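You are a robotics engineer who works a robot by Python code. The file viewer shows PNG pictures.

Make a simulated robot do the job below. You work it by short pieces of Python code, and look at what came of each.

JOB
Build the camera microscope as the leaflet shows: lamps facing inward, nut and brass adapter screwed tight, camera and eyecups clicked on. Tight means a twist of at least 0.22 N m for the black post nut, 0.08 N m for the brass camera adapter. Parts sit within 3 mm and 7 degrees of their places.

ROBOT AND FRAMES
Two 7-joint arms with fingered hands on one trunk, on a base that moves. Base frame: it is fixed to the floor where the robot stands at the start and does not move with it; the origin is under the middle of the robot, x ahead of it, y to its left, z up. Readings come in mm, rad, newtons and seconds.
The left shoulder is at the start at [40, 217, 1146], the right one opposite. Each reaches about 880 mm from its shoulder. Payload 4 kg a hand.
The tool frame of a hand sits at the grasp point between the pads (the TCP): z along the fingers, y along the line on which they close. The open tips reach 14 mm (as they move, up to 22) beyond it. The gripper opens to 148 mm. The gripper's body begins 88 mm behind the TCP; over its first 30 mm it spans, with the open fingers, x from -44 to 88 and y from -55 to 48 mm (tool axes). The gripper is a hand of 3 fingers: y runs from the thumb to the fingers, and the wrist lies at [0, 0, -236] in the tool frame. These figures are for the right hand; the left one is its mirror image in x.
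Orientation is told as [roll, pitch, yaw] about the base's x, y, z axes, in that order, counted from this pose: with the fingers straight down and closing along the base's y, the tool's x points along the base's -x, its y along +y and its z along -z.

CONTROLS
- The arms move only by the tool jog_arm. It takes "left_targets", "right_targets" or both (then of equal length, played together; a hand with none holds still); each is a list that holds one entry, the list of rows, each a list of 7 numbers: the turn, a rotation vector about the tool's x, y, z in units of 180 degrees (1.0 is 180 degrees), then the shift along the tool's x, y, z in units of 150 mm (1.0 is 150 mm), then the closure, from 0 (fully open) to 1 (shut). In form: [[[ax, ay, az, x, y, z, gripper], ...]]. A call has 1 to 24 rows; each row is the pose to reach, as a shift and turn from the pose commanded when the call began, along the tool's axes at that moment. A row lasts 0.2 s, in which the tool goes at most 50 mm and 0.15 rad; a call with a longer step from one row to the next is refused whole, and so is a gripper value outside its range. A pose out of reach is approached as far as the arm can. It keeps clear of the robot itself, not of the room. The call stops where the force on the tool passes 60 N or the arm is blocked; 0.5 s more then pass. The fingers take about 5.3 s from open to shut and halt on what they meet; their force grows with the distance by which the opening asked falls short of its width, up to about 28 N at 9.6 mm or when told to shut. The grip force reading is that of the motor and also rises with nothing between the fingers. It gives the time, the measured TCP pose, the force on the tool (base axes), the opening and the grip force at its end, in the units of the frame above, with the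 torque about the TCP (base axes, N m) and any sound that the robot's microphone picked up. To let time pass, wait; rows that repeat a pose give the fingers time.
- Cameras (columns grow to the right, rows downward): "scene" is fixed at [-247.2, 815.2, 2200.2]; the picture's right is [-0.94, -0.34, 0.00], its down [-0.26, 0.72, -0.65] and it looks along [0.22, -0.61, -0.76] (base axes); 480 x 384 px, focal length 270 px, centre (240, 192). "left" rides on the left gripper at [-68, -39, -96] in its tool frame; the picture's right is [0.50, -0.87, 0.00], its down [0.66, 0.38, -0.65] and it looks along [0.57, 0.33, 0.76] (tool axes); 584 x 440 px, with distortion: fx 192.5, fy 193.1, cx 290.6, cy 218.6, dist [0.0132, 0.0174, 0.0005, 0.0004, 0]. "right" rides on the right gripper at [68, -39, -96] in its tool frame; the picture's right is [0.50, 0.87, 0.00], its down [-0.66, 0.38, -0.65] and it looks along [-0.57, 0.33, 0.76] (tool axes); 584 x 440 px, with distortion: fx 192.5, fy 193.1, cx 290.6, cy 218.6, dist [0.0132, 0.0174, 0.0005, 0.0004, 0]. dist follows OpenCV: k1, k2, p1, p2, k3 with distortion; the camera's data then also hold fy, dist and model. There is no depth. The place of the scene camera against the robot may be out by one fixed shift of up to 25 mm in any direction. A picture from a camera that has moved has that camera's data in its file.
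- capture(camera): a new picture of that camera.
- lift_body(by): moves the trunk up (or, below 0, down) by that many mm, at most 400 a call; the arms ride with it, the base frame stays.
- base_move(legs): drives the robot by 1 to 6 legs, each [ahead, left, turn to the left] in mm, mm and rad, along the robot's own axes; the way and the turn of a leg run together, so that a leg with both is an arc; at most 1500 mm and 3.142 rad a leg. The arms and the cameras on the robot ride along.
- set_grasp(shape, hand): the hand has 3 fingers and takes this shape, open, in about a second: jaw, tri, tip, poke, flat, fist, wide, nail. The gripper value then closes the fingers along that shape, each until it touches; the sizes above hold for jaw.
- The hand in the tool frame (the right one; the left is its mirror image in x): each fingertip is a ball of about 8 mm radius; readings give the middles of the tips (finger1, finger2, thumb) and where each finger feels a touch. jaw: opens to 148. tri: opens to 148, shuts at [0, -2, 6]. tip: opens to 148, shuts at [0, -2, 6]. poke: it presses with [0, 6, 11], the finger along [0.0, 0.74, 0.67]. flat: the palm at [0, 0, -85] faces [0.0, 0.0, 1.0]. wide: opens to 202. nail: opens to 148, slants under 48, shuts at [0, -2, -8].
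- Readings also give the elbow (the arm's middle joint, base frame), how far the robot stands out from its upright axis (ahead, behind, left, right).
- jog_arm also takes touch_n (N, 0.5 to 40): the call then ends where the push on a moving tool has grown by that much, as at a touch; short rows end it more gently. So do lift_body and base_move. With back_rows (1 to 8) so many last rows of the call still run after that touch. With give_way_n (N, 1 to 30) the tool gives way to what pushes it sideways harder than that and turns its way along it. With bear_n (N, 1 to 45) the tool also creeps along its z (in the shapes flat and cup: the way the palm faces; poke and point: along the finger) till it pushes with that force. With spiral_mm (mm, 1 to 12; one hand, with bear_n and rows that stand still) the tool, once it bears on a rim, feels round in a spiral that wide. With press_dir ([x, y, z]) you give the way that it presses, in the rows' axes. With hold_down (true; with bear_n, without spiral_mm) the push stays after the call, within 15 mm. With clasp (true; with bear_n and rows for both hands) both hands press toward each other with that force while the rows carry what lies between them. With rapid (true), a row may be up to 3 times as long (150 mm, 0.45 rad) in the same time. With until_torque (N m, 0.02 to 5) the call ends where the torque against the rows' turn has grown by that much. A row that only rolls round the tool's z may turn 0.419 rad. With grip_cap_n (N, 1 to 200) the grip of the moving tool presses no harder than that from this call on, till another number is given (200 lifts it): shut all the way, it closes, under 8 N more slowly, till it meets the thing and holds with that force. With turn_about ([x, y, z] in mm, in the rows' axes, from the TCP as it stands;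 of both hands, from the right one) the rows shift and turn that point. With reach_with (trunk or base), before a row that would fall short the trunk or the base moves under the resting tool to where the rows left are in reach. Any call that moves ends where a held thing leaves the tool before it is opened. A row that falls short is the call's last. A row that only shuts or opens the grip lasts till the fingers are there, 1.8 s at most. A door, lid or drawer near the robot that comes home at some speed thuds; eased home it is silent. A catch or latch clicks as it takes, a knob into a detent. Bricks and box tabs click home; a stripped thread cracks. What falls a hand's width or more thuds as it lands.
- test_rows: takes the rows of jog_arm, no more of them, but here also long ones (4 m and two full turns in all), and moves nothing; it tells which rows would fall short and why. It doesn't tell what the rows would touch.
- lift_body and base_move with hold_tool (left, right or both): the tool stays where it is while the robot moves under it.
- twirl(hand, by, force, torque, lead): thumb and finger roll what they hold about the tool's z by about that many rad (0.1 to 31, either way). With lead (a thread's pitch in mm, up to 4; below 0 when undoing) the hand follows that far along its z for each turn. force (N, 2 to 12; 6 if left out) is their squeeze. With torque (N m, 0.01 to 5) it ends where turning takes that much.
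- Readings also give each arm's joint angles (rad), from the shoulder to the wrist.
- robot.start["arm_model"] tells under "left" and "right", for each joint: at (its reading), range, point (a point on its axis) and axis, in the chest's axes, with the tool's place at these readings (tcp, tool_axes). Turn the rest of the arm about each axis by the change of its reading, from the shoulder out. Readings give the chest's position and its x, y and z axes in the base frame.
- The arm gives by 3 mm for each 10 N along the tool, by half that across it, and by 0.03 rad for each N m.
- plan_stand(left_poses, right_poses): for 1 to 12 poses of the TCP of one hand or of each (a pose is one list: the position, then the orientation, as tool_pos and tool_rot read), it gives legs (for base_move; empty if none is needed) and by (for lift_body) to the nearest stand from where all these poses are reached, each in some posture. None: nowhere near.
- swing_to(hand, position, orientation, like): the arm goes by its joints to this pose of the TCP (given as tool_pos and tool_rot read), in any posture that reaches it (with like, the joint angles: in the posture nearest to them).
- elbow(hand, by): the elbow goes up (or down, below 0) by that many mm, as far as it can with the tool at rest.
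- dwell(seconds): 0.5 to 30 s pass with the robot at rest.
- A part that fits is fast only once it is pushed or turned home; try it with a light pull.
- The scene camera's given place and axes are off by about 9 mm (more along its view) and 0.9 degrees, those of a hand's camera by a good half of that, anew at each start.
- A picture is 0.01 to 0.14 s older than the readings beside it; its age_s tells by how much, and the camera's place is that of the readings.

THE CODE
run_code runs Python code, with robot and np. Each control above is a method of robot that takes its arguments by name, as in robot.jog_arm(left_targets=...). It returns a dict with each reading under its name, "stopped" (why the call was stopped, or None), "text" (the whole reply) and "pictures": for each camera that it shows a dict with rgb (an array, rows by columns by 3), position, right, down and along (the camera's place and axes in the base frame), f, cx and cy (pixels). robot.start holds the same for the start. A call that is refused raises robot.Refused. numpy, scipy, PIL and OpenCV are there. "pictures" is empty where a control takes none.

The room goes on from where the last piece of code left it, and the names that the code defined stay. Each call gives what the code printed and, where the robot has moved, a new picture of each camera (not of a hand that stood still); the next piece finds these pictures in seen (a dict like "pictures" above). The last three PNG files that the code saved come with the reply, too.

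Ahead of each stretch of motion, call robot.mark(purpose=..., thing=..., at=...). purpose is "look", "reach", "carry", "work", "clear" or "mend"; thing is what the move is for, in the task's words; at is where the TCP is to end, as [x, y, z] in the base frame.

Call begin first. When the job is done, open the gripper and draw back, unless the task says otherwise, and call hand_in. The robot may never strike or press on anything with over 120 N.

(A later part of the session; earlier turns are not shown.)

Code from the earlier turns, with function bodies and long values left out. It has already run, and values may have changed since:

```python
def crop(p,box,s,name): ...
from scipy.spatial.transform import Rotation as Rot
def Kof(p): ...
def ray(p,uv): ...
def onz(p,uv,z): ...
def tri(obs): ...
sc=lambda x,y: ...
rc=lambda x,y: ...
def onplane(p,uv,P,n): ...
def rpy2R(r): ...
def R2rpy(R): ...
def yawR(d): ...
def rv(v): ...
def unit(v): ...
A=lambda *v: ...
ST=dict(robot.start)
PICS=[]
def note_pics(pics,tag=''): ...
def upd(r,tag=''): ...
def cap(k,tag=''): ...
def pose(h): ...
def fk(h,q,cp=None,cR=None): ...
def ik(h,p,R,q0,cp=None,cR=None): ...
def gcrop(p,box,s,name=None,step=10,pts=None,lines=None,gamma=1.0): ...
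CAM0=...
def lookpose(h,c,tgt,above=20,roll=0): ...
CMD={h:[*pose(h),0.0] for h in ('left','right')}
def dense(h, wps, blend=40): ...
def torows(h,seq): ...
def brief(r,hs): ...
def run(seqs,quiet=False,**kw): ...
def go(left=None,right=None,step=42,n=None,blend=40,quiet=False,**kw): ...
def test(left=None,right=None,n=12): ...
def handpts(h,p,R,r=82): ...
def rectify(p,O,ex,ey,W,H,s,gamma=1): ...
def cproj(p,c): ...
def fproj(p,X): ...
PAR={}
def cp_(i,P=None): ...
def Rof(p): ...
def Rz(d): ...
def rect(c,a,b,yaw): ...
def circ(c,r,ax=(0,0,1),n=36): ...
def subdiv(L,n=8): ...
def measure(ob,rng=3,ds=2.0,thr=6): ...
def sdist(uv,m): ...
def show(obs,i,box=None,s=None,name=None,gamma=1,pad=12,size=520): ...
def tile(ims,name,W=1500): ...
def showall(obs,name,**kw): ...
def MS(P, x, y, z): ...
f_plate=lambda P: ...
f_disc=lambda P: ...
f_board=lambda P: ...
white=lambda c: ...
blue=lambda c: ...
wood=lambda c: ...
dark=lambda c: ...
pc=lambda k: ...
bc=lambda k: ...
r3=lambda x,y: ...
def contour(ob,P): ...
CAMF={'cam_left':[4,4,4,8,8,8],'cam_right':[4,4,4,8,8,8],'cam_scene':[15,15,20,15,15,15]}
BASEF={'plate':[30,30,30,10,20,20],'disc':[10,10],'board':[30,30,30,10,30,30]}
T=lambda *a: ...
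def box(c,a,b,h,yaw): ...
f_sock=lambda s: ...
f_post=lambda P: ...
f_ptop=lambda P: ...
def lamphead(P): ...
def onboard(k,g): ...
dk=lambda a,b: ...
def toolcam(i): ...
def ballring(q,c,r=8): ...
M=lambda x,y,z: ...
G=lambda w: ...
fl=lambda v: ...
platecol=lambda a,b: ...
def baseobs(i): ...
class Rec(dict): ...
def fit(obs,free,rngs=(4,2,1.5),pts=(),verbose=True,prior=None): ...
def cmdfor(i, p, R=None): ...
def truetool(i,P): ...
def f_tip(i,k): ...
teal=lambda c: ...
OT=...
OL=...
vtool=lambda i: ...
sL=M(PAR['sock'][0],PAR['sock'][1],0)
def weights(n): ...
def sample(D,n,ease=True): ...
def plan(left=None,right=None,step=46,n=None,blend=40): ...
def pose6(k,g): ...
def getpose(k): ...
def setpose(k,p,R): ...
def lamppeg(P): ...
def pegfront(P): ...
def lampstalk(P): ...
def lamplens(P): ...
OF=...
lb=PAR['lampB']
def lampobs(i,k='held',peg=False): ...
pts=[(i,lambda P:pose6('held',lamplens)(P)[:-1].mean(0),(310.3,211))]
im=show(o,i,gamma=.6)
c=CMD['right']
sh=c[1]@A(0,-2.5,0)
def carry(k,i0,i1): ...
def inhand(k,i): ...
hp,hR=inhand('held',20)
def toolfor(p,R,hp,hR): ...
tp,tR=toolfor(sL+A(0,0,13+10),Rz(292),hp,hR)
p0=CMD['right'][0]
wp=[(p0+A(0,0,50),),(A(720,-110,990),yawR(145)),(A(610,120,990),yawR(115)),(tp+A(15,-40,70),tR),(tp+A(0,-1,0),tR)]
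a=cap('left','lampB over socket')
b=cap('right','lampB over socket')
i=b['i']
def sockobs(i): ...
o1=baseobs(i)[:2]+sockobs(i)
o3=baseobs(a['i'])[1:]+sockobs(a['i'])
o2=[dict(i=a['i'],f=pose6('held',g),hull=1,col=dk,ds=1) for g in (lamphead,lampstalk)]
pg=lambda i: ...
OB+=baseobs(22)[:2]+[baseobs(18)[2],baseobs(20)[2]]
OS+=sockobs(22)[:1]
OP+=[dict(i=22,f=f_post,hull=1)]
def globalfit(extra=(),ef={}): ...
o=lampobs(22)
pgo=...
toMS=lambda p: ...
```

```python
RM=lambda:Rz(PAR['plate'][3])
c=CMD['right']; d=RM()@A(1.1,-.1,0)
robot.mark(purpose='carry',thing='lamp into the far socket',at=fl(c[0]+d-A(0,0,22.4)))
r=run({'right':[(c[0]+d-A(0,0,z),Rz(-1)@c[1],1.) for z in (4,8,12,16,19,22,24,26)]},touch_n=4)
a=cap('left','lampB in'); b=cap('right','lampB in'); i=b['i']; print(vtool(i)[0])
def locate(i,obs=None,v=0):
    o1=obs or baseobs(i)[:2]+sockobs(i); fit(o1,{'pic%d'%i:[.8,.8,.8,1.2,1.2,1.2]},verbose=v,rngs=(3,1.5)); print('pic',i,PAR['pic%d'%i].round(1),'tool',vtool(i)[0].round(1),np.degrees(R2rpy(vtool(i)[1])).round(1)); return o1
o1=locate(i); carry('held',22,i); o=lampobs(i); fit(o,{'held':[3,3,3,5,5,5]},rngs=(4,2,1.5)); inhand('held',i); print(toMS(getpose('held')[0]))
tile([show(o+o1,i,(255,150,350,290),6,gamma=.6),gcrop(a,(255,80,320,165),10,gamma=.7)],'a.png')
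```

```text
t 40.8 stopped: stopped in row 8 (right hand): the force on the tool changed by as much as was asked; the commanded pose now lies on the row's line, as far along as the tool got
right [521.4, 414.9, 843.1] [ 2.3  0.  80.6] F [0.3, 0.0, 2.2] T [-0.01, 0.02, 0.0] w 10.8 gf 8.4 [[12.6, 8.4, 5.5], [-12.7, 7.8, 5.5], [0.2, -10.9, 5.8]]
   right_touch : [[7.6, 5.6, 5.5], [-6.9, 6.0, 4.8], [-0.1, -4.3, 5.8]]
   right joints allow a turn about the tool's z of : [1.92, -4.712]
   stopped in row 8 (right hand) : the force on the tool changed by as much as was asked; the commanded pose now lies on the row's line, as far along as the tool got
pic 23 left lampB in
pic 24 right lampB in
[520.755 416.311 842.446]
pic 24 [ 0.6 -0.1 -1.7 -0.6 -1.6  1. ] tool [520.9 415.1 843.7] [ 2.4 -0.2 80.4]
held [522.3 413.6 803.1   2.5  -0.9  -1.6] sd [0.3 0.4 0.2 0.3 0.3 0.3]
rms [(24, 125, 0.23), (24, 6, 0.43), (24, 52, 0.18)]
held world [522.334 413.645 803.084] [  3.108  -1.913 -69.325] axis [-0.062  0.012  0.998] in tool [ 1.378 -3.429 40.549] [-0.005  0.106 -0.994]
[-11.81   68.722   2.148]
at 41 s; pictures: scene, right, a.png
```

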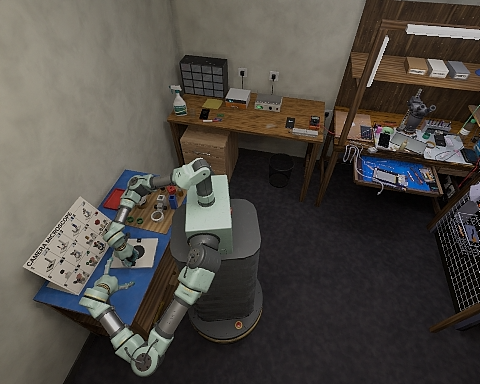

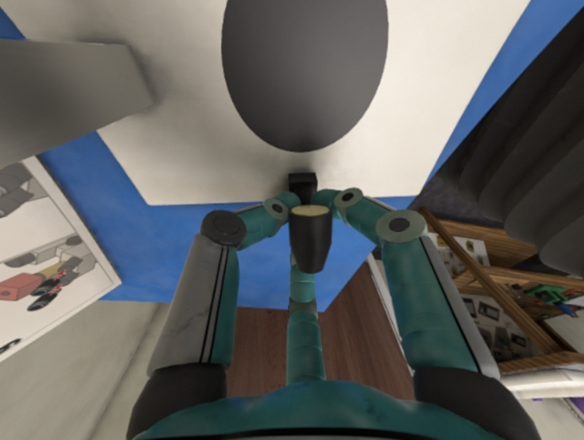

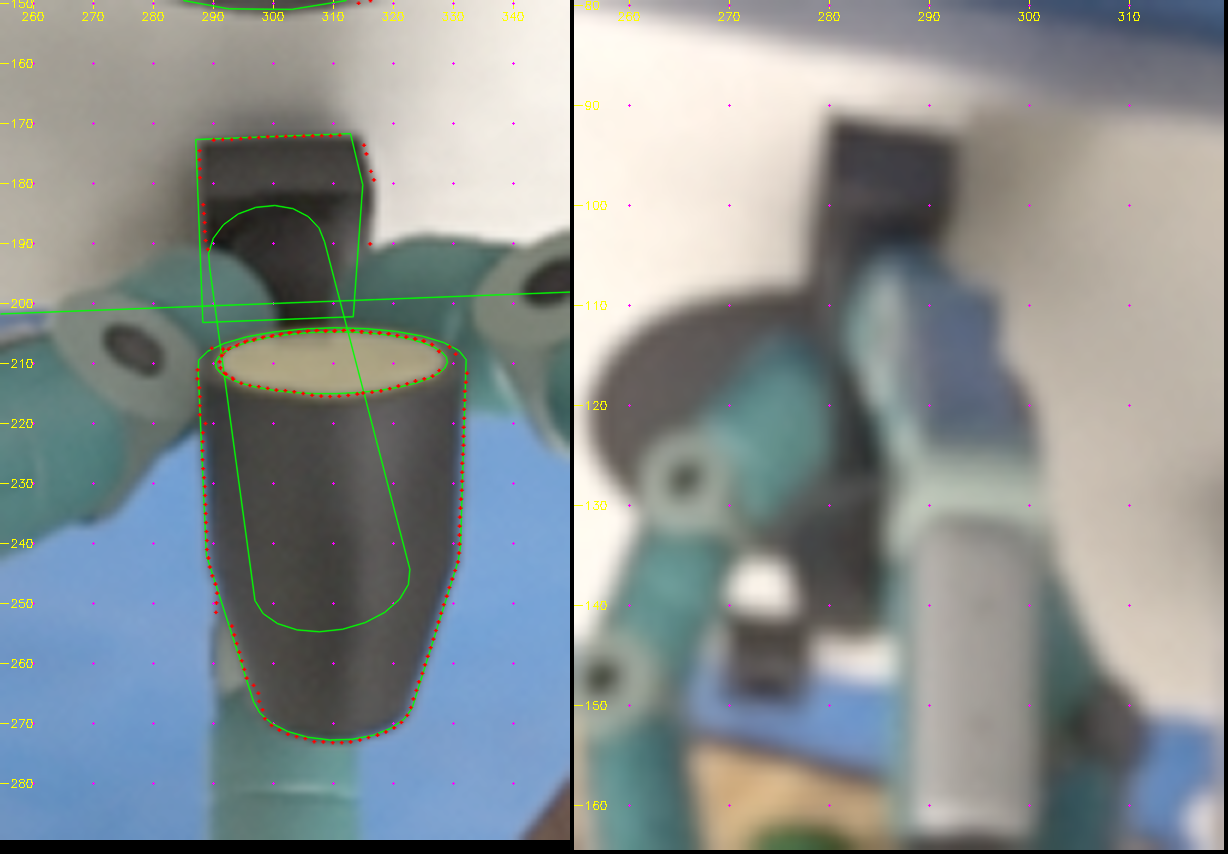

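```python
for i in (19,): fit([baseobs(i)[2]],{'pic%d'%i:[.8,.8,.8,1.2,1.2,1.2]},verbose=0)
fit([baseobs(17)[2],dict(i=17,f=onboard('lampB',lamphead),hull=1,col=dk)],{'pic17':[.8,.8,.8,1.2,1.2,1.2]},verbose=0)
OF2=OF+[dict(i=i,f=pose6('fall',lamppeg),hull=1,ds=1) for i in (18,19,20)]+[dict(i=i,f=pose6('fall',lampstalk),hull=1,ds=1.5,col=lambda a,b:a.max()<80 and wood(b)) for i in (18,19,20)]
fit(OF2,{'fall':[3,3,3,5,5,5]},rngs=(2,1.5)); fp,fR=getpose('fall'); print(fp,fR)
def cyl(c,r,h,ax=(0,0,1),n=28): return np.vstack([circ(c,r,ax,n),circ(A(c)+unit(ax)*h,r,ax,n)])
PAR['ep1']=A(659.7,-171.3); PAR['ep2']=A(652.6,-106.7); PAR['eps']=A(14.5,20,49,12.5,56.5,10) # body r, z0,z1, ring r, top z, lens r
def epbody(P): e=P['eps']; return cyl((0,0,e[1]),e[0],e[2]-e[1])
def eptop(P): e=P['eps']; return circ((0,0,e[4]),e[3])
def eplens(P): e=P['eps']; return circ((0,0,e[4]),e[5])
def onb(k,g): return lambda P:g(P)+A(P[k][0],P[k][1],P['board'][2])
bw=lambda a,b:a.max()<70 and wood(b)
OE=[]
for k,ii in (('ep1',(1,3,9,11,12,17,18)),('ep2',(1,3,9,11,18))):
    for i in ii:
        OE+=[dict(i=i,f=onb(k,epbody),hull=1,col=lambda a,b:a.max()<65 and b[0]>a[0]+25 and not teal(b) and not teal(a),ds=1.5),dict(i=i,f=onb(k,eptop),col=lambda a,b:a.min()>110 and a.sum()>b.sum()+40,ds=1.5,rng=1.5),dict(i=i,f=onb(k,eplens),col=lambda a,b:a.min()>110 and b[2]>b[0]+12,ds=1.5,rng=1.5)]
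fit(OE,{'ep1':[3,3],'ep2':[3,3],'eps':[2,5,5,1,2,1]},rngs=(3,2,1.5)); showall(OE,'a.png',gamma=.7,size=480)
FT={'t':np.array([[10.8,23.8,-16,44.6,-42.3],[15.6,28.3,-16.9,51.4,-42.7],[33.6,42.4,-17.5,59.3,-45.7],[60.9,61.1,-18.9,68.9,-51.4],[82.1,77.3,-19.2,65.8,-49.5]]),'f':np.array([[11.9,28.8,-12,44.5,-40.6],[19.7,36.2,-11.8,50.2,-40.8],[34,48.2,-13.3,57.4,-44.7],[59.7,67.2,-17.8,67.1,-50.4],[82.3,77.1,-19.4,66.2,-49.9]])}
def spheres(h,p,R,rt):
    S_=[];N=[]
    for nm,az,k in (('f1',30,'f'),('f2',150,'f'),('th',-90,'t')):
        v=[np.interp(rt,FT[k][:,0],FT[k][:,j]) for j in range(1,5)]; J=np.array([[rt,6,8.3],[v[0],v[1],10.5],[v[2],v[3],13],[36,-95,13]])
        for n_,x in enumerate(subdiv(J,5)): S_.append([x[0]*np.cos(np.radians(az)),x[0]*np.sin(np.radians(az)),x[1],x[2]]); N.append(nm+str(n_))
    for a in range(0,360,20):
        for z in (-98,-112,-126): S_.append([38*np.cos(np.radians(a)),38*np.sin(np.radians(a)),z,12]); N.append('body')
    S_.append([0,0,-120,35]);N.append('palm')
    for z in (-160,-185,-210,-236): S_.append([0,0,z,48]); N.append('wrist')
    S_.append([67.5,-39-(5 if h=='right' else 0),-102,22]); N.append('cam')
    S_=np.array(S_)
    if h=='left': S_[:,0]*=-1
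    return np.c_[p+S_[:,:3]@R.T,S_[:,3]],N
def clear2(a,b):
    D=np.linalg.norm(a[0][:,None,:3]-b[0][None,:,:3],axis=2)-a[0][:,None,3]-b[0][None,:,3]; i,j=np.unravel_index(D.argmin(),D.shape); return round(float(D[i,j]),1),a[1][i],b[1][j]
def clearcyl(a,c,r,h,ax=(0,0,1)):
    ax=unit(ax); v=a[0][:,:3]-A(c); z=v@ax; rr=np.linalg.norm(v-np.outer(z,ax),axis=1); dz=np.maximum(-z,z-h); dr=rr-r
    D=np.where((dz<0)&(dr<0),np.maximum(dz,dr),np.hypot(np.maximum(dz,0),np.maximum(dr,0)))-a[0][:,3]; return round(float(D.min()),1),a[1][D.argmin()]
def clearbox(a,c,R,half):
    v=np.abs((a[0][:,:3]-A(c))@R)-A(half); D=np.linalg.norm(np.maximum(v,0),axis=1)+np.minimum(v.max(1),0)-a[0][:,3]; return round(float(D.min()),1),a[1][D.argmin()]
ls=PAR['lampshape']; axl=A(np.cos(np.radians(ls[1])),0,-np.sin(np.radians(ls[1]))); hc=fp+fR@A(0,0,ls[0]); hax=fR@axl; print('head',hc,hax)
ZB=PAR['board'][2]
for yaw in (40,46,52,58):
    R=rv(np.cross([0,0,1],hax))@yawR(yaw); p=hc+hax*(15+5.5)-R@A(0,2.3,0)
    print(yaw,p,'ep',clearcyl(spheres('right',p,R,27),(*PAR['ep2'],ZB),PAR['eps'][0],55),'stalk',clearcyl(spheres('right',p+R@A(0,2.3,0),R,18.5),fp,7.5,60,fR[:,2]))
```

```text
fall [ 772.9 -102.1  824.7   -5.   -13.7    0.2] sd [0.1 0.1 0.2 0.1 0.3 0.4]
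rms [(17, 55, 0.09), (17, 18, 0.22), (17, 27, 0.12), (17, 28, 0.31), (17, 23, 0.26), (16, 14, 0.22), (18, 45, 0.48), (19, 67, 0.24), (20, 57, 0.45), (18, 21, 0.08), (19, 20, 0.14), (20, 21, 0.09)]
[ 772.911 -102.063  824.708] [[-0.345 -0.111 -0.932]
 [-0.054  0.994 -0.098]
 [ 0.937  0.016 -0.348]]
ep1 [ 660.2 -171.7] sd [0.1 0. ]
ep2 [ 652.6 -107.1] sd [0.1 0.1]
eps [15.7 21.5 52.8 13.  58.   9.6] sd [0.  0.2 0.5 0.  0.1 0. ]
rms [(1, 25, 0.2), (1, 10, 0.81), (1, 5, 0.39), (3, 19, 0.24), (3, 5, 0.91), (3, 2, 0.46), (9, 14, 0.06), (9, 48, 0.17), (9, 35, 0.11), (11, 34, 0.08), (11, 60, 0.16), (11, 44, 0.13), (12, 45, 0.12), (12, 72, 0.19), (12, 53, 0.2), (17, 31, 0.06), (17, 58, 0.15), (17, 43, 0.17), (18, 23, 0.1), (18, 25, 0.25), (18, 20, 0.18), (1, 22, 0.25), (1, 9, 0.83), (1, 6, 0.17), (3, 16, 0.22), (3, 6, 0.82), (3, 2, 0.54), (9, 8, 0.14), (9, 38, 0.19), (11, 11, 0.06), (11, 44, 0.21), (11, 32, 0.12), (18, 6, 0.76), (18, 38, 0.25), (18, 28, 0.25)]
head [ 711.144 -108.567  801.627] [ 0.104 -0.005  0.995]
40 [ 714.744 -110.428  821.854] ep (-3.4, 'f16') stalk (1.8, 'th0')
46 [ 714.919 -110.264  821.836] ep (-0.0, 'f16') stalk (0.4, 'th0')
52 [ 715.076 -110.082  821.821] ep (3.9, 'f16') stalk (-1.0, 'th0')
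58 [ 715.214 -109.885  821.807] ep (8.1, 'f16') stalk (-2.6, 'th0')
at 41 s; pictures: a.png
```

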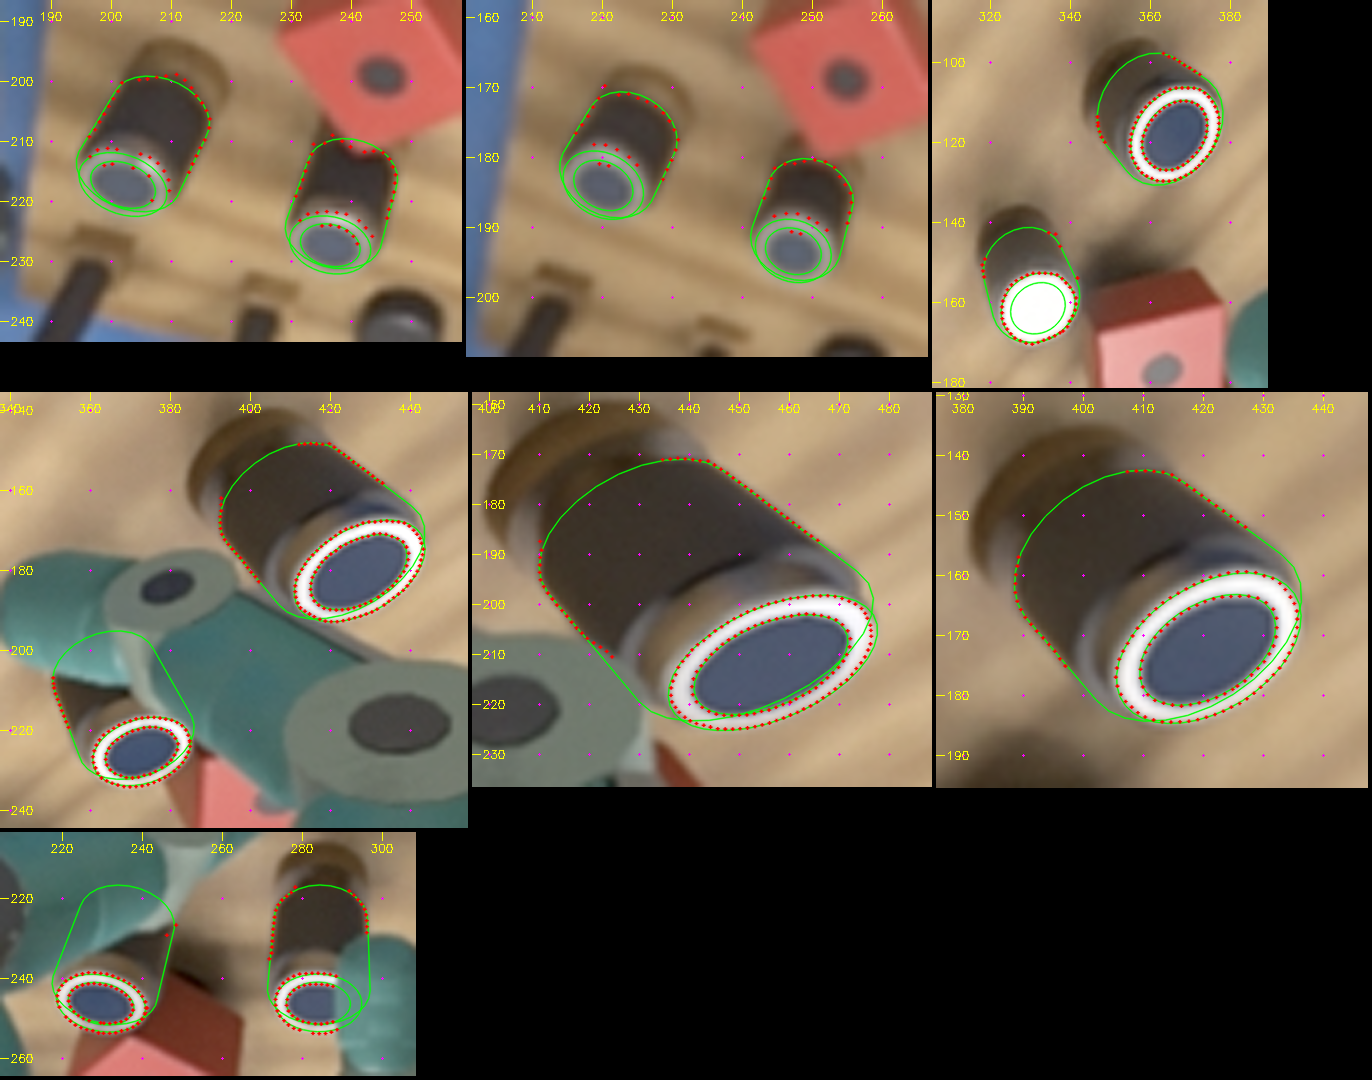

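```python
c=CMD['right']; robot.mark(purpose='clear',thing='lamp in the far socket',at=fl(c[0]+A(0,0,70)))
r=go(right=[(None,None,G(50))],n=1,quiet=True)
gR=rv(np.cross([0,0,1],hax))@yawR(52); gp=hc+hax*(15+5.5)-gR@A(0,2.3,0)
robot.mark(purpose='mend',thing='fallen lamp',at=fl(gp))
p0=CMD['right'][0]
r=go(right=[(p0+A(0,0,80),),(A(590,200,975),yawR(70)),(A(705,-70,975),gR,G(40)),(gp+hax*90+A(0,-2,0),gR),(gp+hax*32+A(0,-2,0),gR)],step=46)
a=cap('left','lampB seated'); b=cap('right','above fallen'); i=b['i']
def epobs(i,ks=('ep1','ep2')):
    o=[]
    for k in ks: o+=[dict(i=i,f=onb(k,eptop),col=lambda a,b:a.min()>110 and a.sum()>b.sum()+40,ds=1.5),dict(i=i,f=onb(k,eplens),col=lambda a,b:a.min()>110 and b[2]>b[0]+12,ds=1.5)]
    return o
o1=locate(i,[baseobs(i)[2]]+epobs(i))
o=[dict(i=i,f=pose6('fall',g),hull=1) for g in (lamphead,lampstalk,lamppeg)]
setpose('L1',M(PAR['sock'][0],PAR['sock'][1],0),Rz(292))
locate(a['i'],baseobs(a['i'])[1:]+sockobs(a['i'])+[dict(i=a['i'],f=f_post,hull=1)])
tile([show(o+o1,i,(200,110,420,280),4),show([dict(i=a['i'],f=pose6('L1',g),hull=1) for g in (lamphead,lampstalk)],a['i'],(255,80,320,165),8,gamma=.6)],'a.png')
```

```text
t 47.5 stopped: None
right [715.0, -112.7, 850.8] [ 5.   3.3 51.9] F [0.3, -0.1, -0.2] T [0.0, 0.04, -0.04] w 42.4 gf 0.1 [[25.0, 14.6, 5.2], [-24.6, 14.2, 5.2], [-0.2, -27.6, 5.0]]
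   right joints allow a turn about the tool's z of : [2.443, -3.665]
pic 25 left lampB seated
pic 26 right above fallen
pic 26 [-1.   0.5 -1.4  0.2  0.8 -1.1] tool [ 715.7 -110.4  850.6] [ 5.1  3.3 51.9]
pic 25 [ 1.2 -0.5 -1.3 -1.7  3.5  0.8] tool [ 436.9  563.  1021.1] [ 24.1  35.4 162. ]
at 47 s; pictures: scene, right, a.png
```

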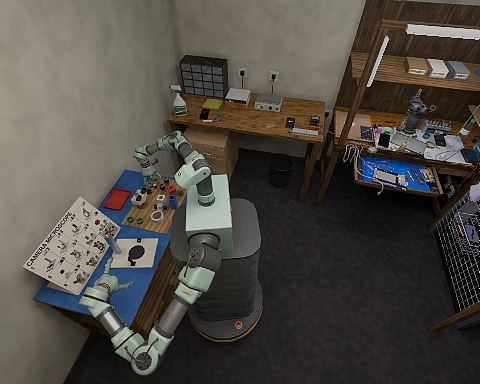

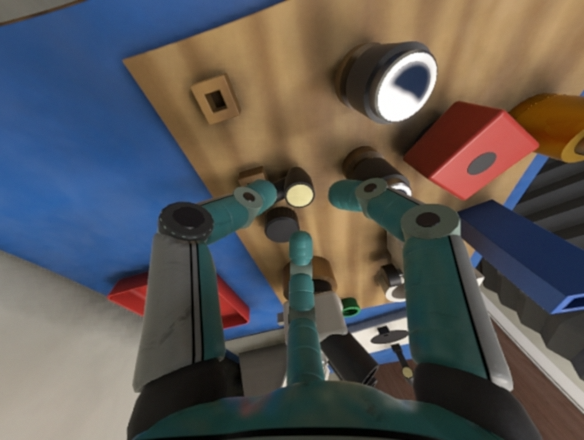

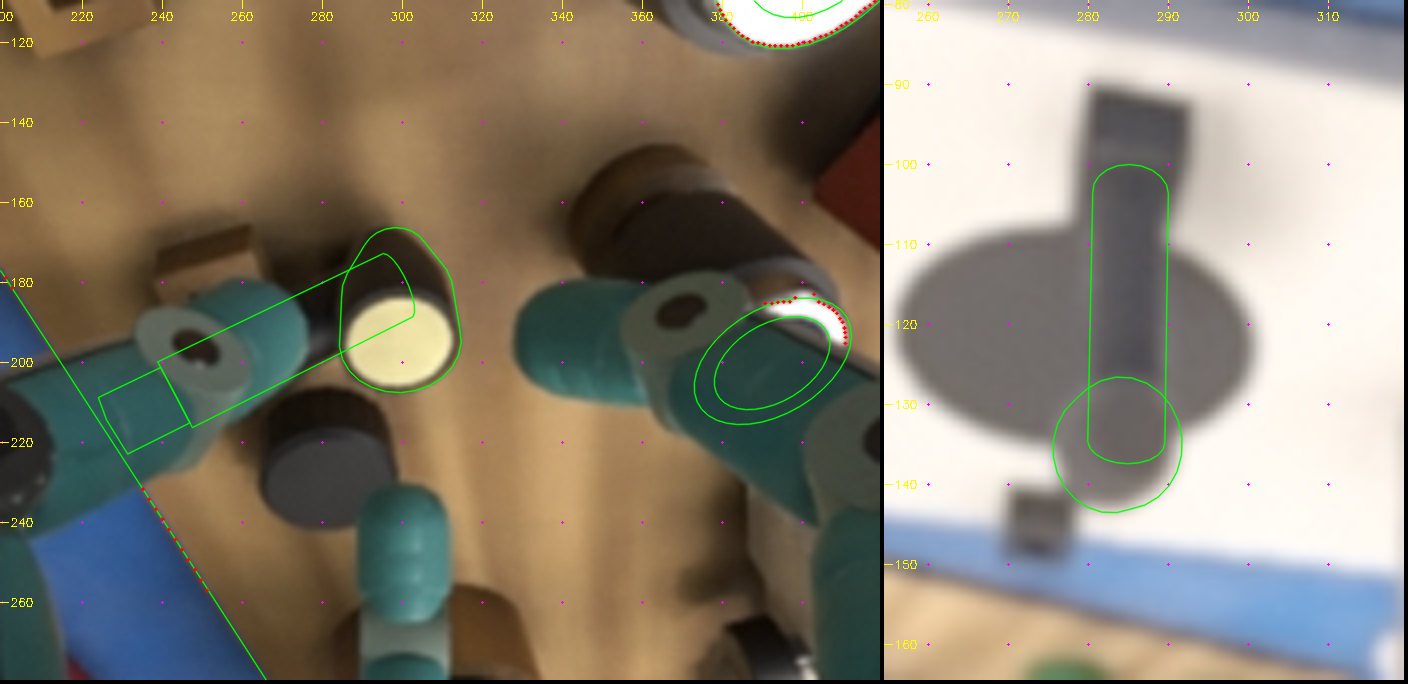

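```python
pc_,Rc_=cmdfor(26,gp-A(0,0,.7),gR)
r=go(right=[(pc_,Rc_,G(40))],n=4,touch_n=4,quiet=True); print(r['stopped'])
if not r['stopped']: r=go(right=[(None,None,1.0)],n=1,grip_cap_n=9)
b=cap('right','fallen gripped'); i=b['i']; o1=locate(i,[baseobs(i)[2]]+epobs(i,['ep1']))
setpose('held',*getpose('fall'))
o=[dict(i=i,f=pose6('held',g),hull=1) for g in (lamphead,lampstalk,lamppeg)]+[dict(i=i,f=pose6('held',lamplens))]
show(o,i,(200,150,400,290),5,'a.png',gamma=.7);pass
```

```text
None
t 51.1 stopped: None
right [714.3, -113.1, 821.4] [ 4.9  3.4 51.9] F [-0.3, 0.3, -1.6] T [0.02, -0.03, 0.0] w 21.6 gf 6.0 [[15.9, 9.4, 4.8], [-16.2, 8.8, 4.9], [-0.4, -16.9, 4.9]]
   left_mean force : [0.01, 0.13, -0.07]
   right_mean force : [0.09, 0.0, 0.06]
   right_touch : [[10.5, 6.3, 4.9], [-11.2, 6.2, 5.4], [-1.0, -11.0, 5.0]]
   right joints allow a turn about the tool's z of : [2.443, -3.491]
pic 27 right fallen gripped
pic 27 [-0.2  0.3 -0.3  1.9 -0.2  1.7] tool [ 715.5 -110.9  820.7] [ 5.   3.3 51.9]
at 51 s; pictures: scene, right, a.png
```

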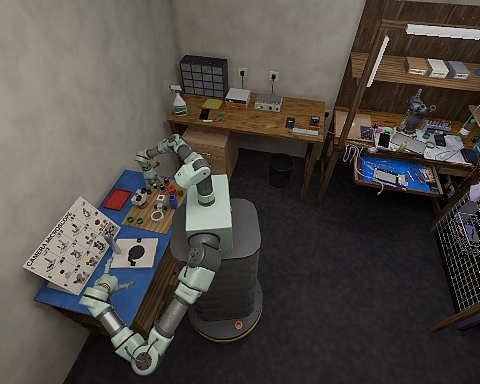

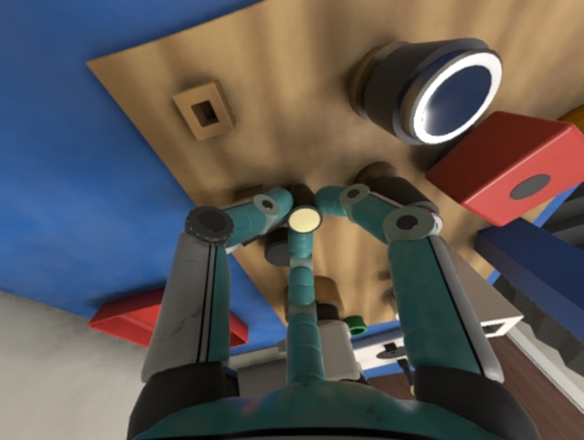

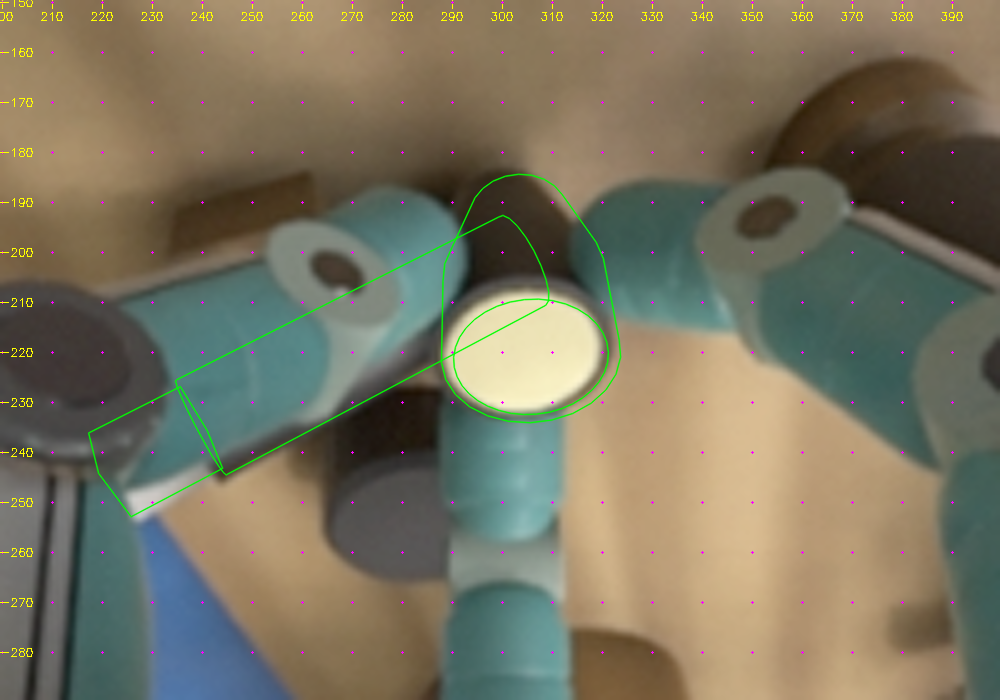

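```python
c=CMD['right']
r=run({'right':[(c[0]+hax*z,c[1],1.) for z in (3,9,18,28)]})
b=cap('right','fallen lifted'); i=b['i']; o1=locate(i,[baseobs(i)[2]]+epobs(i,['ep1']))
carry('held',27,i)
def headheld(i): return [dict(i=i,f=pose6('held',lamplens),col=lambda a,b:a[0]>150 and b.max()<130,ds=1.5),dict(i=i,f=pose6('held',lamphead),hull=1,col=lambda a,b:a.max()<80 and b.sum()>a.sum()+50 and not teal(b) and b.min()<150,ds=1.5),dict(i=i,f=pose6('held',lamppeg),hull=1,col=lambda a,b:not teal(a) and not teal(b),ds=1,keep=lambda u,v:v>240),dict(i=i,f=pose6('held',lampstalk),hull=1,col=lambda a,b:not teal(a) and not teal(b) and b.min()<150 and a.min()<150,ds=1.5,keep=lambda u,v:u<285)]
o=headheld(i); fit(o,{'held':[3,3,3,5,5,5]},rngs=(4,2,1.5)); hp,hR=inhand('held',i)
show(o,i,(200,150,400,290),5,'a.png',gamma=.7)
# handover
az=116; e=Rz(az)@A(1,0,0); Hc=A(575,165,1020)   # head centre
lR=np.array([[0,0,1],np.cross(-e,[0,0,1]),-e]).T; lp=Hc+e*ls[0]
R1p,R1R=toolfor(lp,lR,hp,hR); print('R1',R1p,np.degrees(R2rpy(R1R)))
def axisR(z,roll,ref=(0,0,1)):
    z=unit(z); u=unit(A(ref)-z*(z@A(ref))); y=-rv(z*np.radians(roll))@u; return np.array([np.cross(y,z),y,z]).T  # roll 0: thumb toward ref
for roll in range(-180,180,15):
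    LR=axisR(-e,roll); Lp=lp-e*(21-5.5)
    q,er=ik('left',Lp,LR,ST['left_joint angles'])
    print(roll,clear2(spheres('right',R1p,R1R,18.5),spheres('left',Lp,LR,23)),clear2(spheres('right',R1p,R1R,26),spheres('left',Lp,LR,13.5)),'cam',((LR@CAM0['left'][0])@lR).round(0),'turn',round(Rot.from_matrix(LR@CMD['left'][1].T).magnitude(),2),q.round(1),round(er,1))
print('Rcam',((R1p+R1R@CAM0['right'][0]-lp)@lR).round(0))
```

```text
t 52.5 stopped: None
right [716.6, -112.8, 847.0] [ 5.   3.4 51.9] F [-0.3, -0.7, -0.1] T [-0.01, 0.03, 0.0] w 21.6 gf 6.0 [[15.9, 9.4, 4.8], [-16.5, 9.0, 5.3], [0.5, -16.5, 4.6]]
   right_touch : [[11.1, 6.8, 4.9], [-11.1, 6.5, 4.6], [-0.3, -10.9, 5.3]]
   right joints allow a turn about the tool's z of : [2.443, -3.491]
pic 28 right fallen lifted
pic 28 [-0.7 -1.2  0.5  1.   2.3  0.7] tool [ 718.4 -110.9  848. ] [ 5.   3.3 51.9]
held [ 777.  -104.8  855.4   -1.    -2.4    0.1] sd [0.1 0.3 0.3 0.2 0.2 0.3]
rms [(28, 52, 0.05), (28, 25, 0.11), (28, 12, 0.44), (28, 32, 0.23)]
held world [ 776.966 -104.773  855.378] [ 176.877  -67.182 -171.692] axis [-0.919 -0.079 -0.387] in tool [-40.442 -41.273 -13.38 ] [0.606 0.634 0.48 ]
R1 [ 571.624  173.529 1035.992] [ 21.494  19.458 166.012]
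-180 (-9.0, 'th9', 'f25') (-5.5, 'th7', 'f25') cam [-39.  68. -96.] turn 1.28 [ 0.6  0.2 -1.1  1.6 -1.5  0.6  1.9] 0.0
-165 (-13.4, 'th9', 'f25') (-6.4, 'th8', 'f25') cam [-55.  55. -96.] turn 1.1 [ 0.6  0.2 -1.1  1.6 -1.5  0.6  1.6] 0.0
-150 (-7.6, 'th9', 'f25') (-2.3, 'th8', 'f25') cam [-68.  39. -96.] turn 0.96 [ 0.6  0.2 -1.1  1.6 -1.5  0.6  1.3] 0.0
-135 (-0.9, 'th5', 'f20') (3.7, 'th5', 'f21') cam [-75.  20. -96.] turn 0.87 [ 0.6  0.2 -1.1  1.6 -1.5  0.6  1.1] 0.0
-120 (4.6, 'th5', 'f20') (6.0, 'th2', 'th0') cam [-78.   0. -96.] turn 0.85 [ 0.6  0.2 -1.1  1.6 -1.5  0.6  0.8] 0.0
-105 (7.6, 'th3', 'th0') (3.4, 'th2', 'th0') cam [-75. -20. -96.] turn 0.9 [ 0.6  0.2 -1.1  1.6 -1.5  0.6  0.6] 0.0
-90 (2.6, 'th4', 'th0') (1.0, 'th3', 'th0') cam [-68. -39. -96.] turn 1.02 [ 0.6  0.2 -1.1  1.6 -1.5  0.6  0.3] 0.0
-75 (-2.3, 'th5', 'th0') (-0.7, 'th3', 'th0') cam [-55. -55. -96.] turn 1.18 [ 0.6  0.2 -1.1  1.6 -1.5  0.6  0. ] 0.0
-60 (-6.7, 'th5', 'th0') (-1.3, 'th10', 'th8') cam [-39. -68. -96.] turn 1.37 [ 0.6  0.2 -1.1  1.6 -1.5  0.6 -0.2] 0.0
-45 (-8.2, 'th5', 'th0') (-3.3, 'th10', 'th8') cam [-20. -75. -96.] turn 1.57 [ 0.6  0.2 -1.1  1.6 -1.5  0.6 -0.5] 0.0
-30 (-5.7, 'th5', 'th0') (0.0, 'th11', 'th8') cam [ -0. -78. -96.] turn 1.79 [ 0.6  0.2 -1.1  1.6 -1.5  0.6 -0.8] 0.0
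-15 (-0.9, 'th5', 'th0') (4.1, 'th4', 'th0') cam [ 20. -75. -96.] turn 2.02 [ 1.   0.3 -1.6  1.6 -2.8 -0.3  1.1] 0.1
0 (4.6, 'th5', 'th0') (6.0, 'th2', 'f10') cam [ 39. -68. -96.] turn 2.25 [ 1.   0.3 -1.6  1.6 -2.8 -0.3  0.8] 0.1
15 (7.6, 'th3', 'f10') (3.4, 'th2', 'f10') cam [ 55. -55. -96.] turn 2.48 [ 1.   0.3 -1.6  1.6 -2.8 -0.3  0.6] 0.1
30 (2.6, 'th4', 'f10') (1.0, 'th3', 'f10') cam [ 68. -39. -96.] turn 2.72 [ 1.   0.3 -1.6  1.6 -2.8 -0.3  0.3] 0.1
45 (-2.3, 'th5', 'f10') (-1.1, 'th4', 'f11') cam [ 75. -20. -96.] turn 2.96 [ 1.   0.3 -1.6  1.6 -2.8 -0.3  0.1] 0.1
60 (-9.0, 'th9', 'f15') (-5.5, 'th7', 'f15') cam [ 78.  -0. -96.] turn 3.09 [ 1.   0.3 -1.6  1.6  0.   0.2  3. ] 0.1
75 (-13.4, 'th9', 'f15') (-6.4, 'th8', 'f15') cam [ 75.  20. -96.] turn 2.85 [ 1.   0.3 -1.5  1.6 -0.3  0.3  3. ] 0.1
90 (-7.6, 'th9', 'f15') (-2.3, 'th8', 'f15') cam [ 68.  39. -96.] turn 2.61 [ 0.9  0.2 -1.4  1.6 -0.6  0.3  3. ] 0.1
105 (-0.9, 'th5', 'f10') (3.7, 'th5', 'f11') cam [ 55.  55. -96.] turn 2.37 [ 0.8  0.2 -1.3  1.6 -1.   0.4  3. ] 0.1
120 (4.6, 'th5', 'f10') (6.0, 'th2', 'f20') cam [ 39.  68. -96.] turn 2.14 [ 0.6  0.2 -1.1  1.6 -1.5  0.6  2.9] 0.0
135 (7.6, 'th3', 'f20') (3.4, 'th2', 'f20') cam [ 20.  75. -96.] turn 1.91 [ 0.6  0.2 -1.1  1.6 -1.5  0.6  2.6] 0.0
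150 (2.6, 'th4', 'f20') (1.0, 'th3', 'f20') cam [  0.  78. -96.] turn 1.69 [ 0.6  0.2 -1.1  1.6 -1.5  0.6  2.4] 0.0
165 (-2.3, 'th5', 'f20') (-1.1, 'th4', 'f21') cam [-20.  75. -96.] turn 1.48 [ 0.6  0.2 -1.1  1.6 -1.5  0.6  2.1] 0.0
Rcam [109. -76.  27.]
at 53 s; pictures: scene, right, a.png
```

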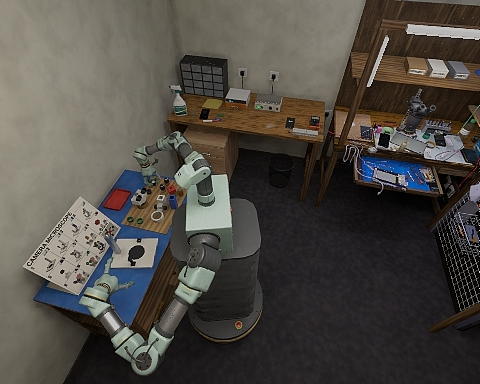

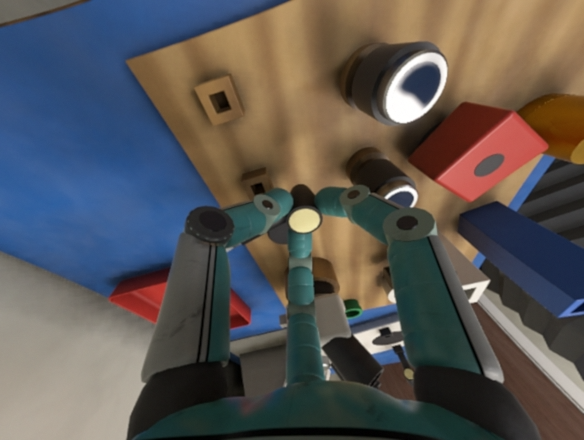

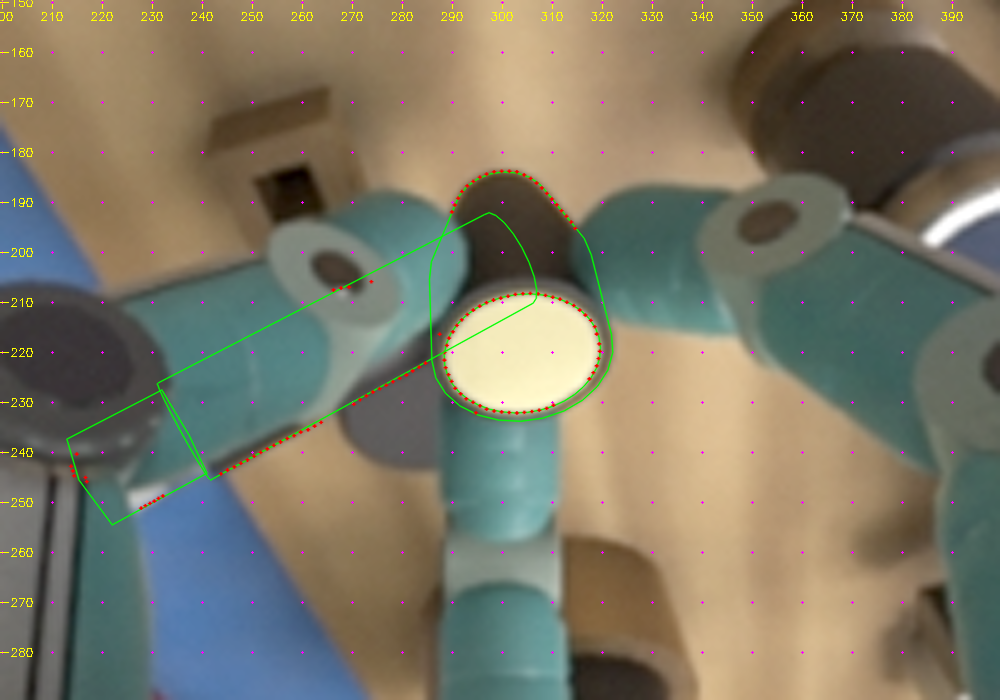

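```python
LR=axisR(-e,-113); Lp=lp-e*(21-5.5); p0=CMD['right'][0]
midR=lambda Ra,Rb,f:rv(Rot.from_matrix(Rb@Ra.T).as_rotvec()*f)@Ra
wr=[(p0+A(0,0,40),),(A(705,-80,1010),midR(CMD['right'][1],R1R,.3)),(R1p,R1R)]
test(left=[(Lp,LR,G(33))],right=wr,n=16)
print(ik('right',R1p,R1R,ST['right_joint angles']))
R2R=lR@Rz(-6.7)@yawR(36.7); R2p=lp+lR@A(0,0,42.5)
print(R2p,np.degrees(R2rpy(R2R)),ik('right',R2p,R2R,ik('right',R1p,R1R,ST['right_joint angles'])[0]))
print(clear2(spheres('right',R2p,R2R,13.5),spheres('left',Lp,LR,13.5)))
test(left=[(Lp,LR,G(33))],right=wr+[(R2p,R2R)],n=22)
```

```text
every row is in reach
left fingertips at the last pose, as now bent (base frame): [[496.0, 178.0, 970.0], [546.0, 202.0, 1100.0], [623.0, 240.0, 987.0]]
right fingertips at the last pose, as now bent (base frame): [[582.0, 159.0, 1038.0], [552.0, 167.0, 1027.0], [576.0, 184.0, 1024.0]]
(array([ 1.614,  0.669, -1.701,  2.1  , -2.704,  2.571, -0.419]), np.float64(0.03290318278019324))
[ 564.585  186.354 1020.   ] [ -90.  -60. -154.] (array([ 1.217,  1.158, -1.906,  1.486, -0.291,  1.495, -1.662]), np.float64(0.035578265588983346))
(2.6, 'th0', 'th0')
every row is in reach
left fingertips at the last pose, as now bent (base frame): [[496.0, 178.0, 970.0], [546.0, 202.0, 1100.0], [623.0, 240.0, 987.0]]
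right fingertips at the last pose, as now bent (base frame): [[561.0, 190.0, 1000.0], [546.0, 183.0, 1028.0], [573.0, 196.0, 1026.0]]
at 53 s; pictures: scene
```

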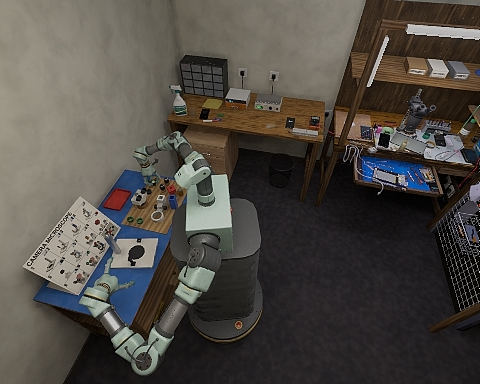

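```python
robot.mark(purpose='mend',thing='fallen lamp: pass it through the left hand for a new grip',at=fl(R1p))
r=upd(robot.set_grasp(shape='tri',hand='left')); CMD['left'][2]=0
r=go(left=[(A(465,420,1025),midR(CMD['left'][1],LR,.5),G(33)),(Lp+e*50,LR,G(33))],right=wr,n=19)
a=cap('left','handover standoff'); b=cap('right','handover standoff'); i=b['i']; j=a['i']
print(vtool(i)[0],vtool(j)[0])
carry('held',28,i); inhand('held',i)
o=headheld(i); o2=[dict(i=j,f=pose6('held',g),hull=1) for g in (lamphead,lampstalk,lamppeg)]
tile([show(o,i,(200,150,400,290),4,gamma=.7),show(o2,j,(240,120,350,260),6,gamma=.7)],'a.png')
```

```text
t 57.7 stopped: None
left [530.6, 257.9, 1019.3] [  89.2   66.9 -154.3] F [-0.6, -0.6, -1.1] T [0.01, 0.03, -0.01] w 32.9 gf 0.1 [[-22.1, 11.7, 6.7], [20.7, 12.7, 6.0], [0.2, -24.2, 5.5]]
right [569.4, 173.4, 1034.3] [ 21.   19.4 165.6] F [-0.3, 0.8, 0.2] T [-0.01, 0.02, 0.03] w 21.3 gf 9.0 [[16.3, 9.1, 6.0], [-16.7, 9.4, 5.9], [0.5, -16.5, 4.6]]
   right_touch : [[11.5, 6.1, 4.9], [-10.2, 6.4, 6.0], [0.1, -9.8, 4.8]]
   left joints allow a turn about the tool's z of : [3.665, -2.443]
   right joints allow a turn about the tool's z of : [3.491, -3.142]
pic 29 left handover standoff
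pic 30 right handover standoff
[ 569.294  175.757 1033.727] [ 529.248  256.382 1020.63 ]
held world [ 543.982  227.078 1018.122] [-166.576  -89.601  -77.85 ] axis [ 0.432 -0.902 -0.007] in tool [-40.442 -41.273 -13.38 ] [0.606 0.634 0.48 ]
at 58 s; pictures: scene, right, left, a.png
```

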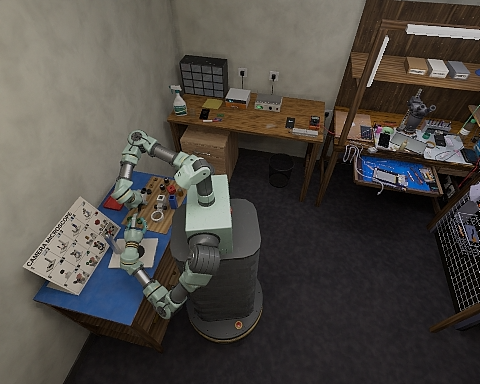

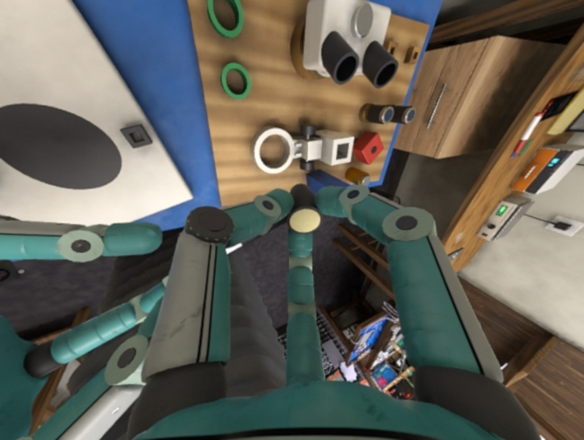

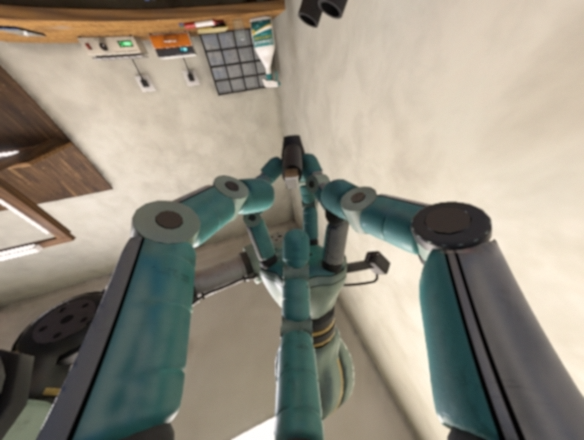

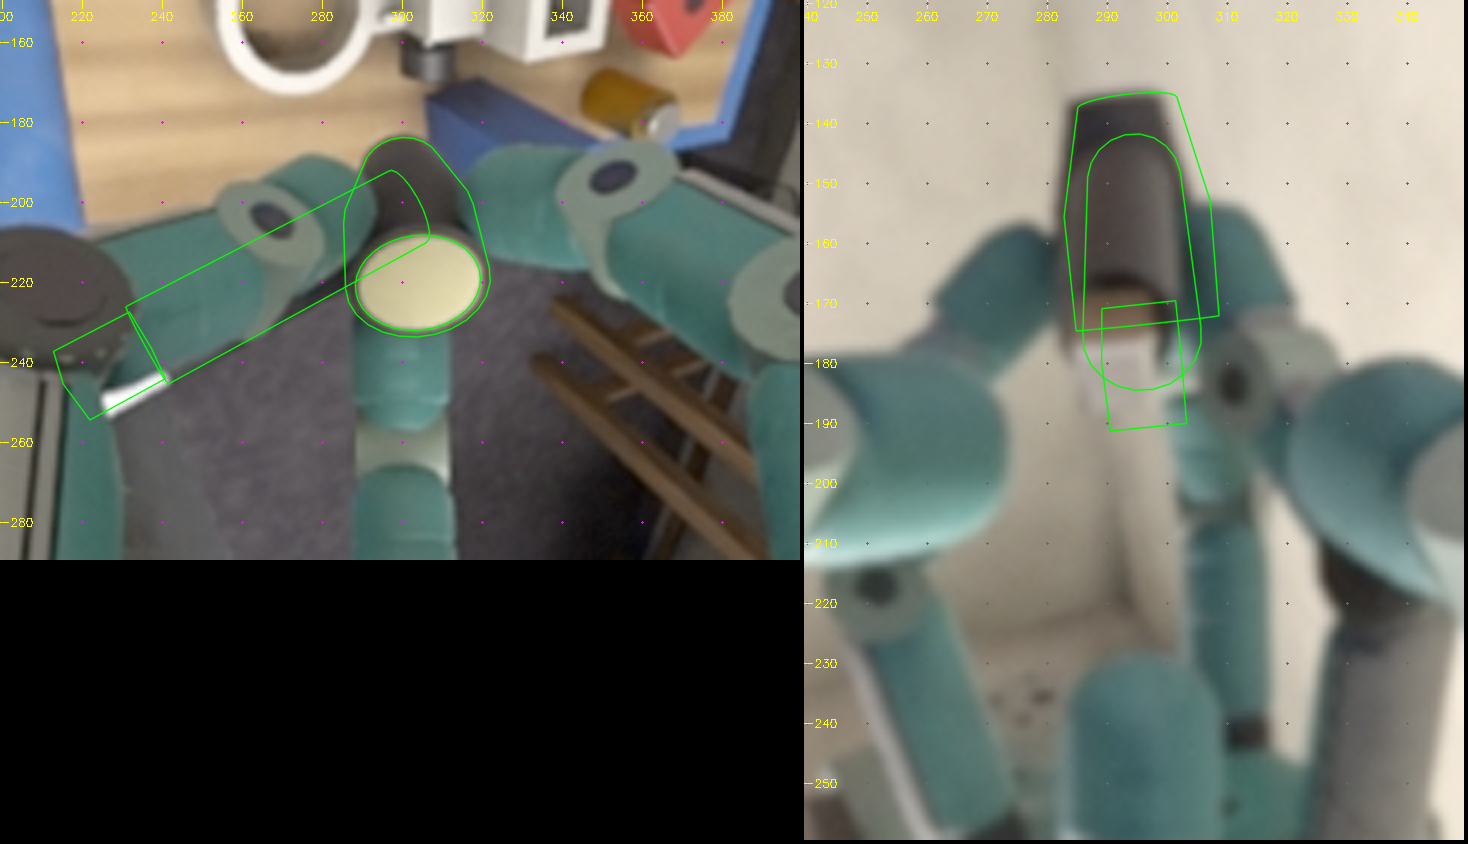

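```python
def f_xtip(i,j,k,span=1.3):
    # tip k of the hand of picture j, as seen in picture i
    def f(P):
        p,R=truetool(j,P); t=PICS[j]['tips'][k]; c=p+R@t; q=cp_(i,P); v=unit(c-q['position']); rr=np.hypot(t[0],t[1])
        a=np.radians(40 if k<2 else 25); d=R@A(-t[0]/rr*np.sin(a),-t[1]/rr*np.sin(a),np.cos(a))
        u=unit(d-v*(d@v)); w=np.cross(v,u); s=np.linspace(-span,span,15)
        return c+P['tipr'][0]*(np.outer(np.cos(s),u)+np.outer(np.sin(s),w))
    return f
o1=locate(i,baseobs(i)+sockobs(i)[1:])
tl=lambda a,b:teal(a) and not teal(b)
ox=[dict(i=i,f=f_xtip(i,j,2),col=tl),dict(i=j,f=f_xtip(j,i,1),col=tl),dict(i=j,f=f_xtip(j,i,2),col=tl)]
o2=[dict(i=j,f=pose6('held',lamphead),hull=1,col=lambda a,b:a.max()<100 and b.min()>120,ds=1.2,keep=lambda u,v:v<156),dict(i=j,f=pose6('held',lamppeg),hull=1,ds=1,thr=4)]
pts=[(j,lambda P:pose6('held',lambda P:np.array([[0,0,.5]]))(P)[0],(291.5,182.5))]
fit(ox+o2+headheld(i)[:2]+headheld(i)[3:],{'pic%d'%j:[2.5,2.5,2.5,3,3,3],'held':[1,1,1,2,2,2]},rngs=(4,3,2,1.5),pts=pts)
inhand('held',i); inhand('held',j)
tile([show(o+ox,i,(100,170,340,290),4,gamma=.7),show(o2+ox,j,(250,120,340,220),6,gamma=.7)],'a.png',W=1600)
```

```text
pic 30 [ 0.5 -1.1 -0.1  1.2  2.3  0.5] tool [ 570.5  175.  1033.6] [ 21.2  19.4 165.6]
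pic29 [ 1.8  0.5 -1.9  5.4  0.7  0.9] sd [0.4 0.4 0.3 2.4 2.6 2.5]
held [ 543.4  224.6 1016.7    1.5    0.3    0.4] sd [0.1 0.1 0.2 0.2 0.2 0.3]
rms [(30, 16, 0.16), (29, 6, 0.49), (29, 7, 0.12), (29, 39, 0.21), (29, 44, 0.53), (30, 57, 0.15), (30, 29, 0.81), (30, 26, 0.21)]
pts [(29, [-0.3, 0.7])]
held world [ 543.436  224.577 1016.746] [ -93.857  -89.503 -149.108] axis [ 0.455 -0.891 -0.001] in tool [-41.955 -39.552 -12.053] [0.625 0.619 0.476]
held world [ 543.436  224.577 1016.746] [ -93.857  -89.503 -149.108] axis [ 0.455 -0.891 -0.001] in tool [-3.601  2.33  36.145] [ 0.011 -0.005  1.   ]
at 58 s; pictures: a.png
```

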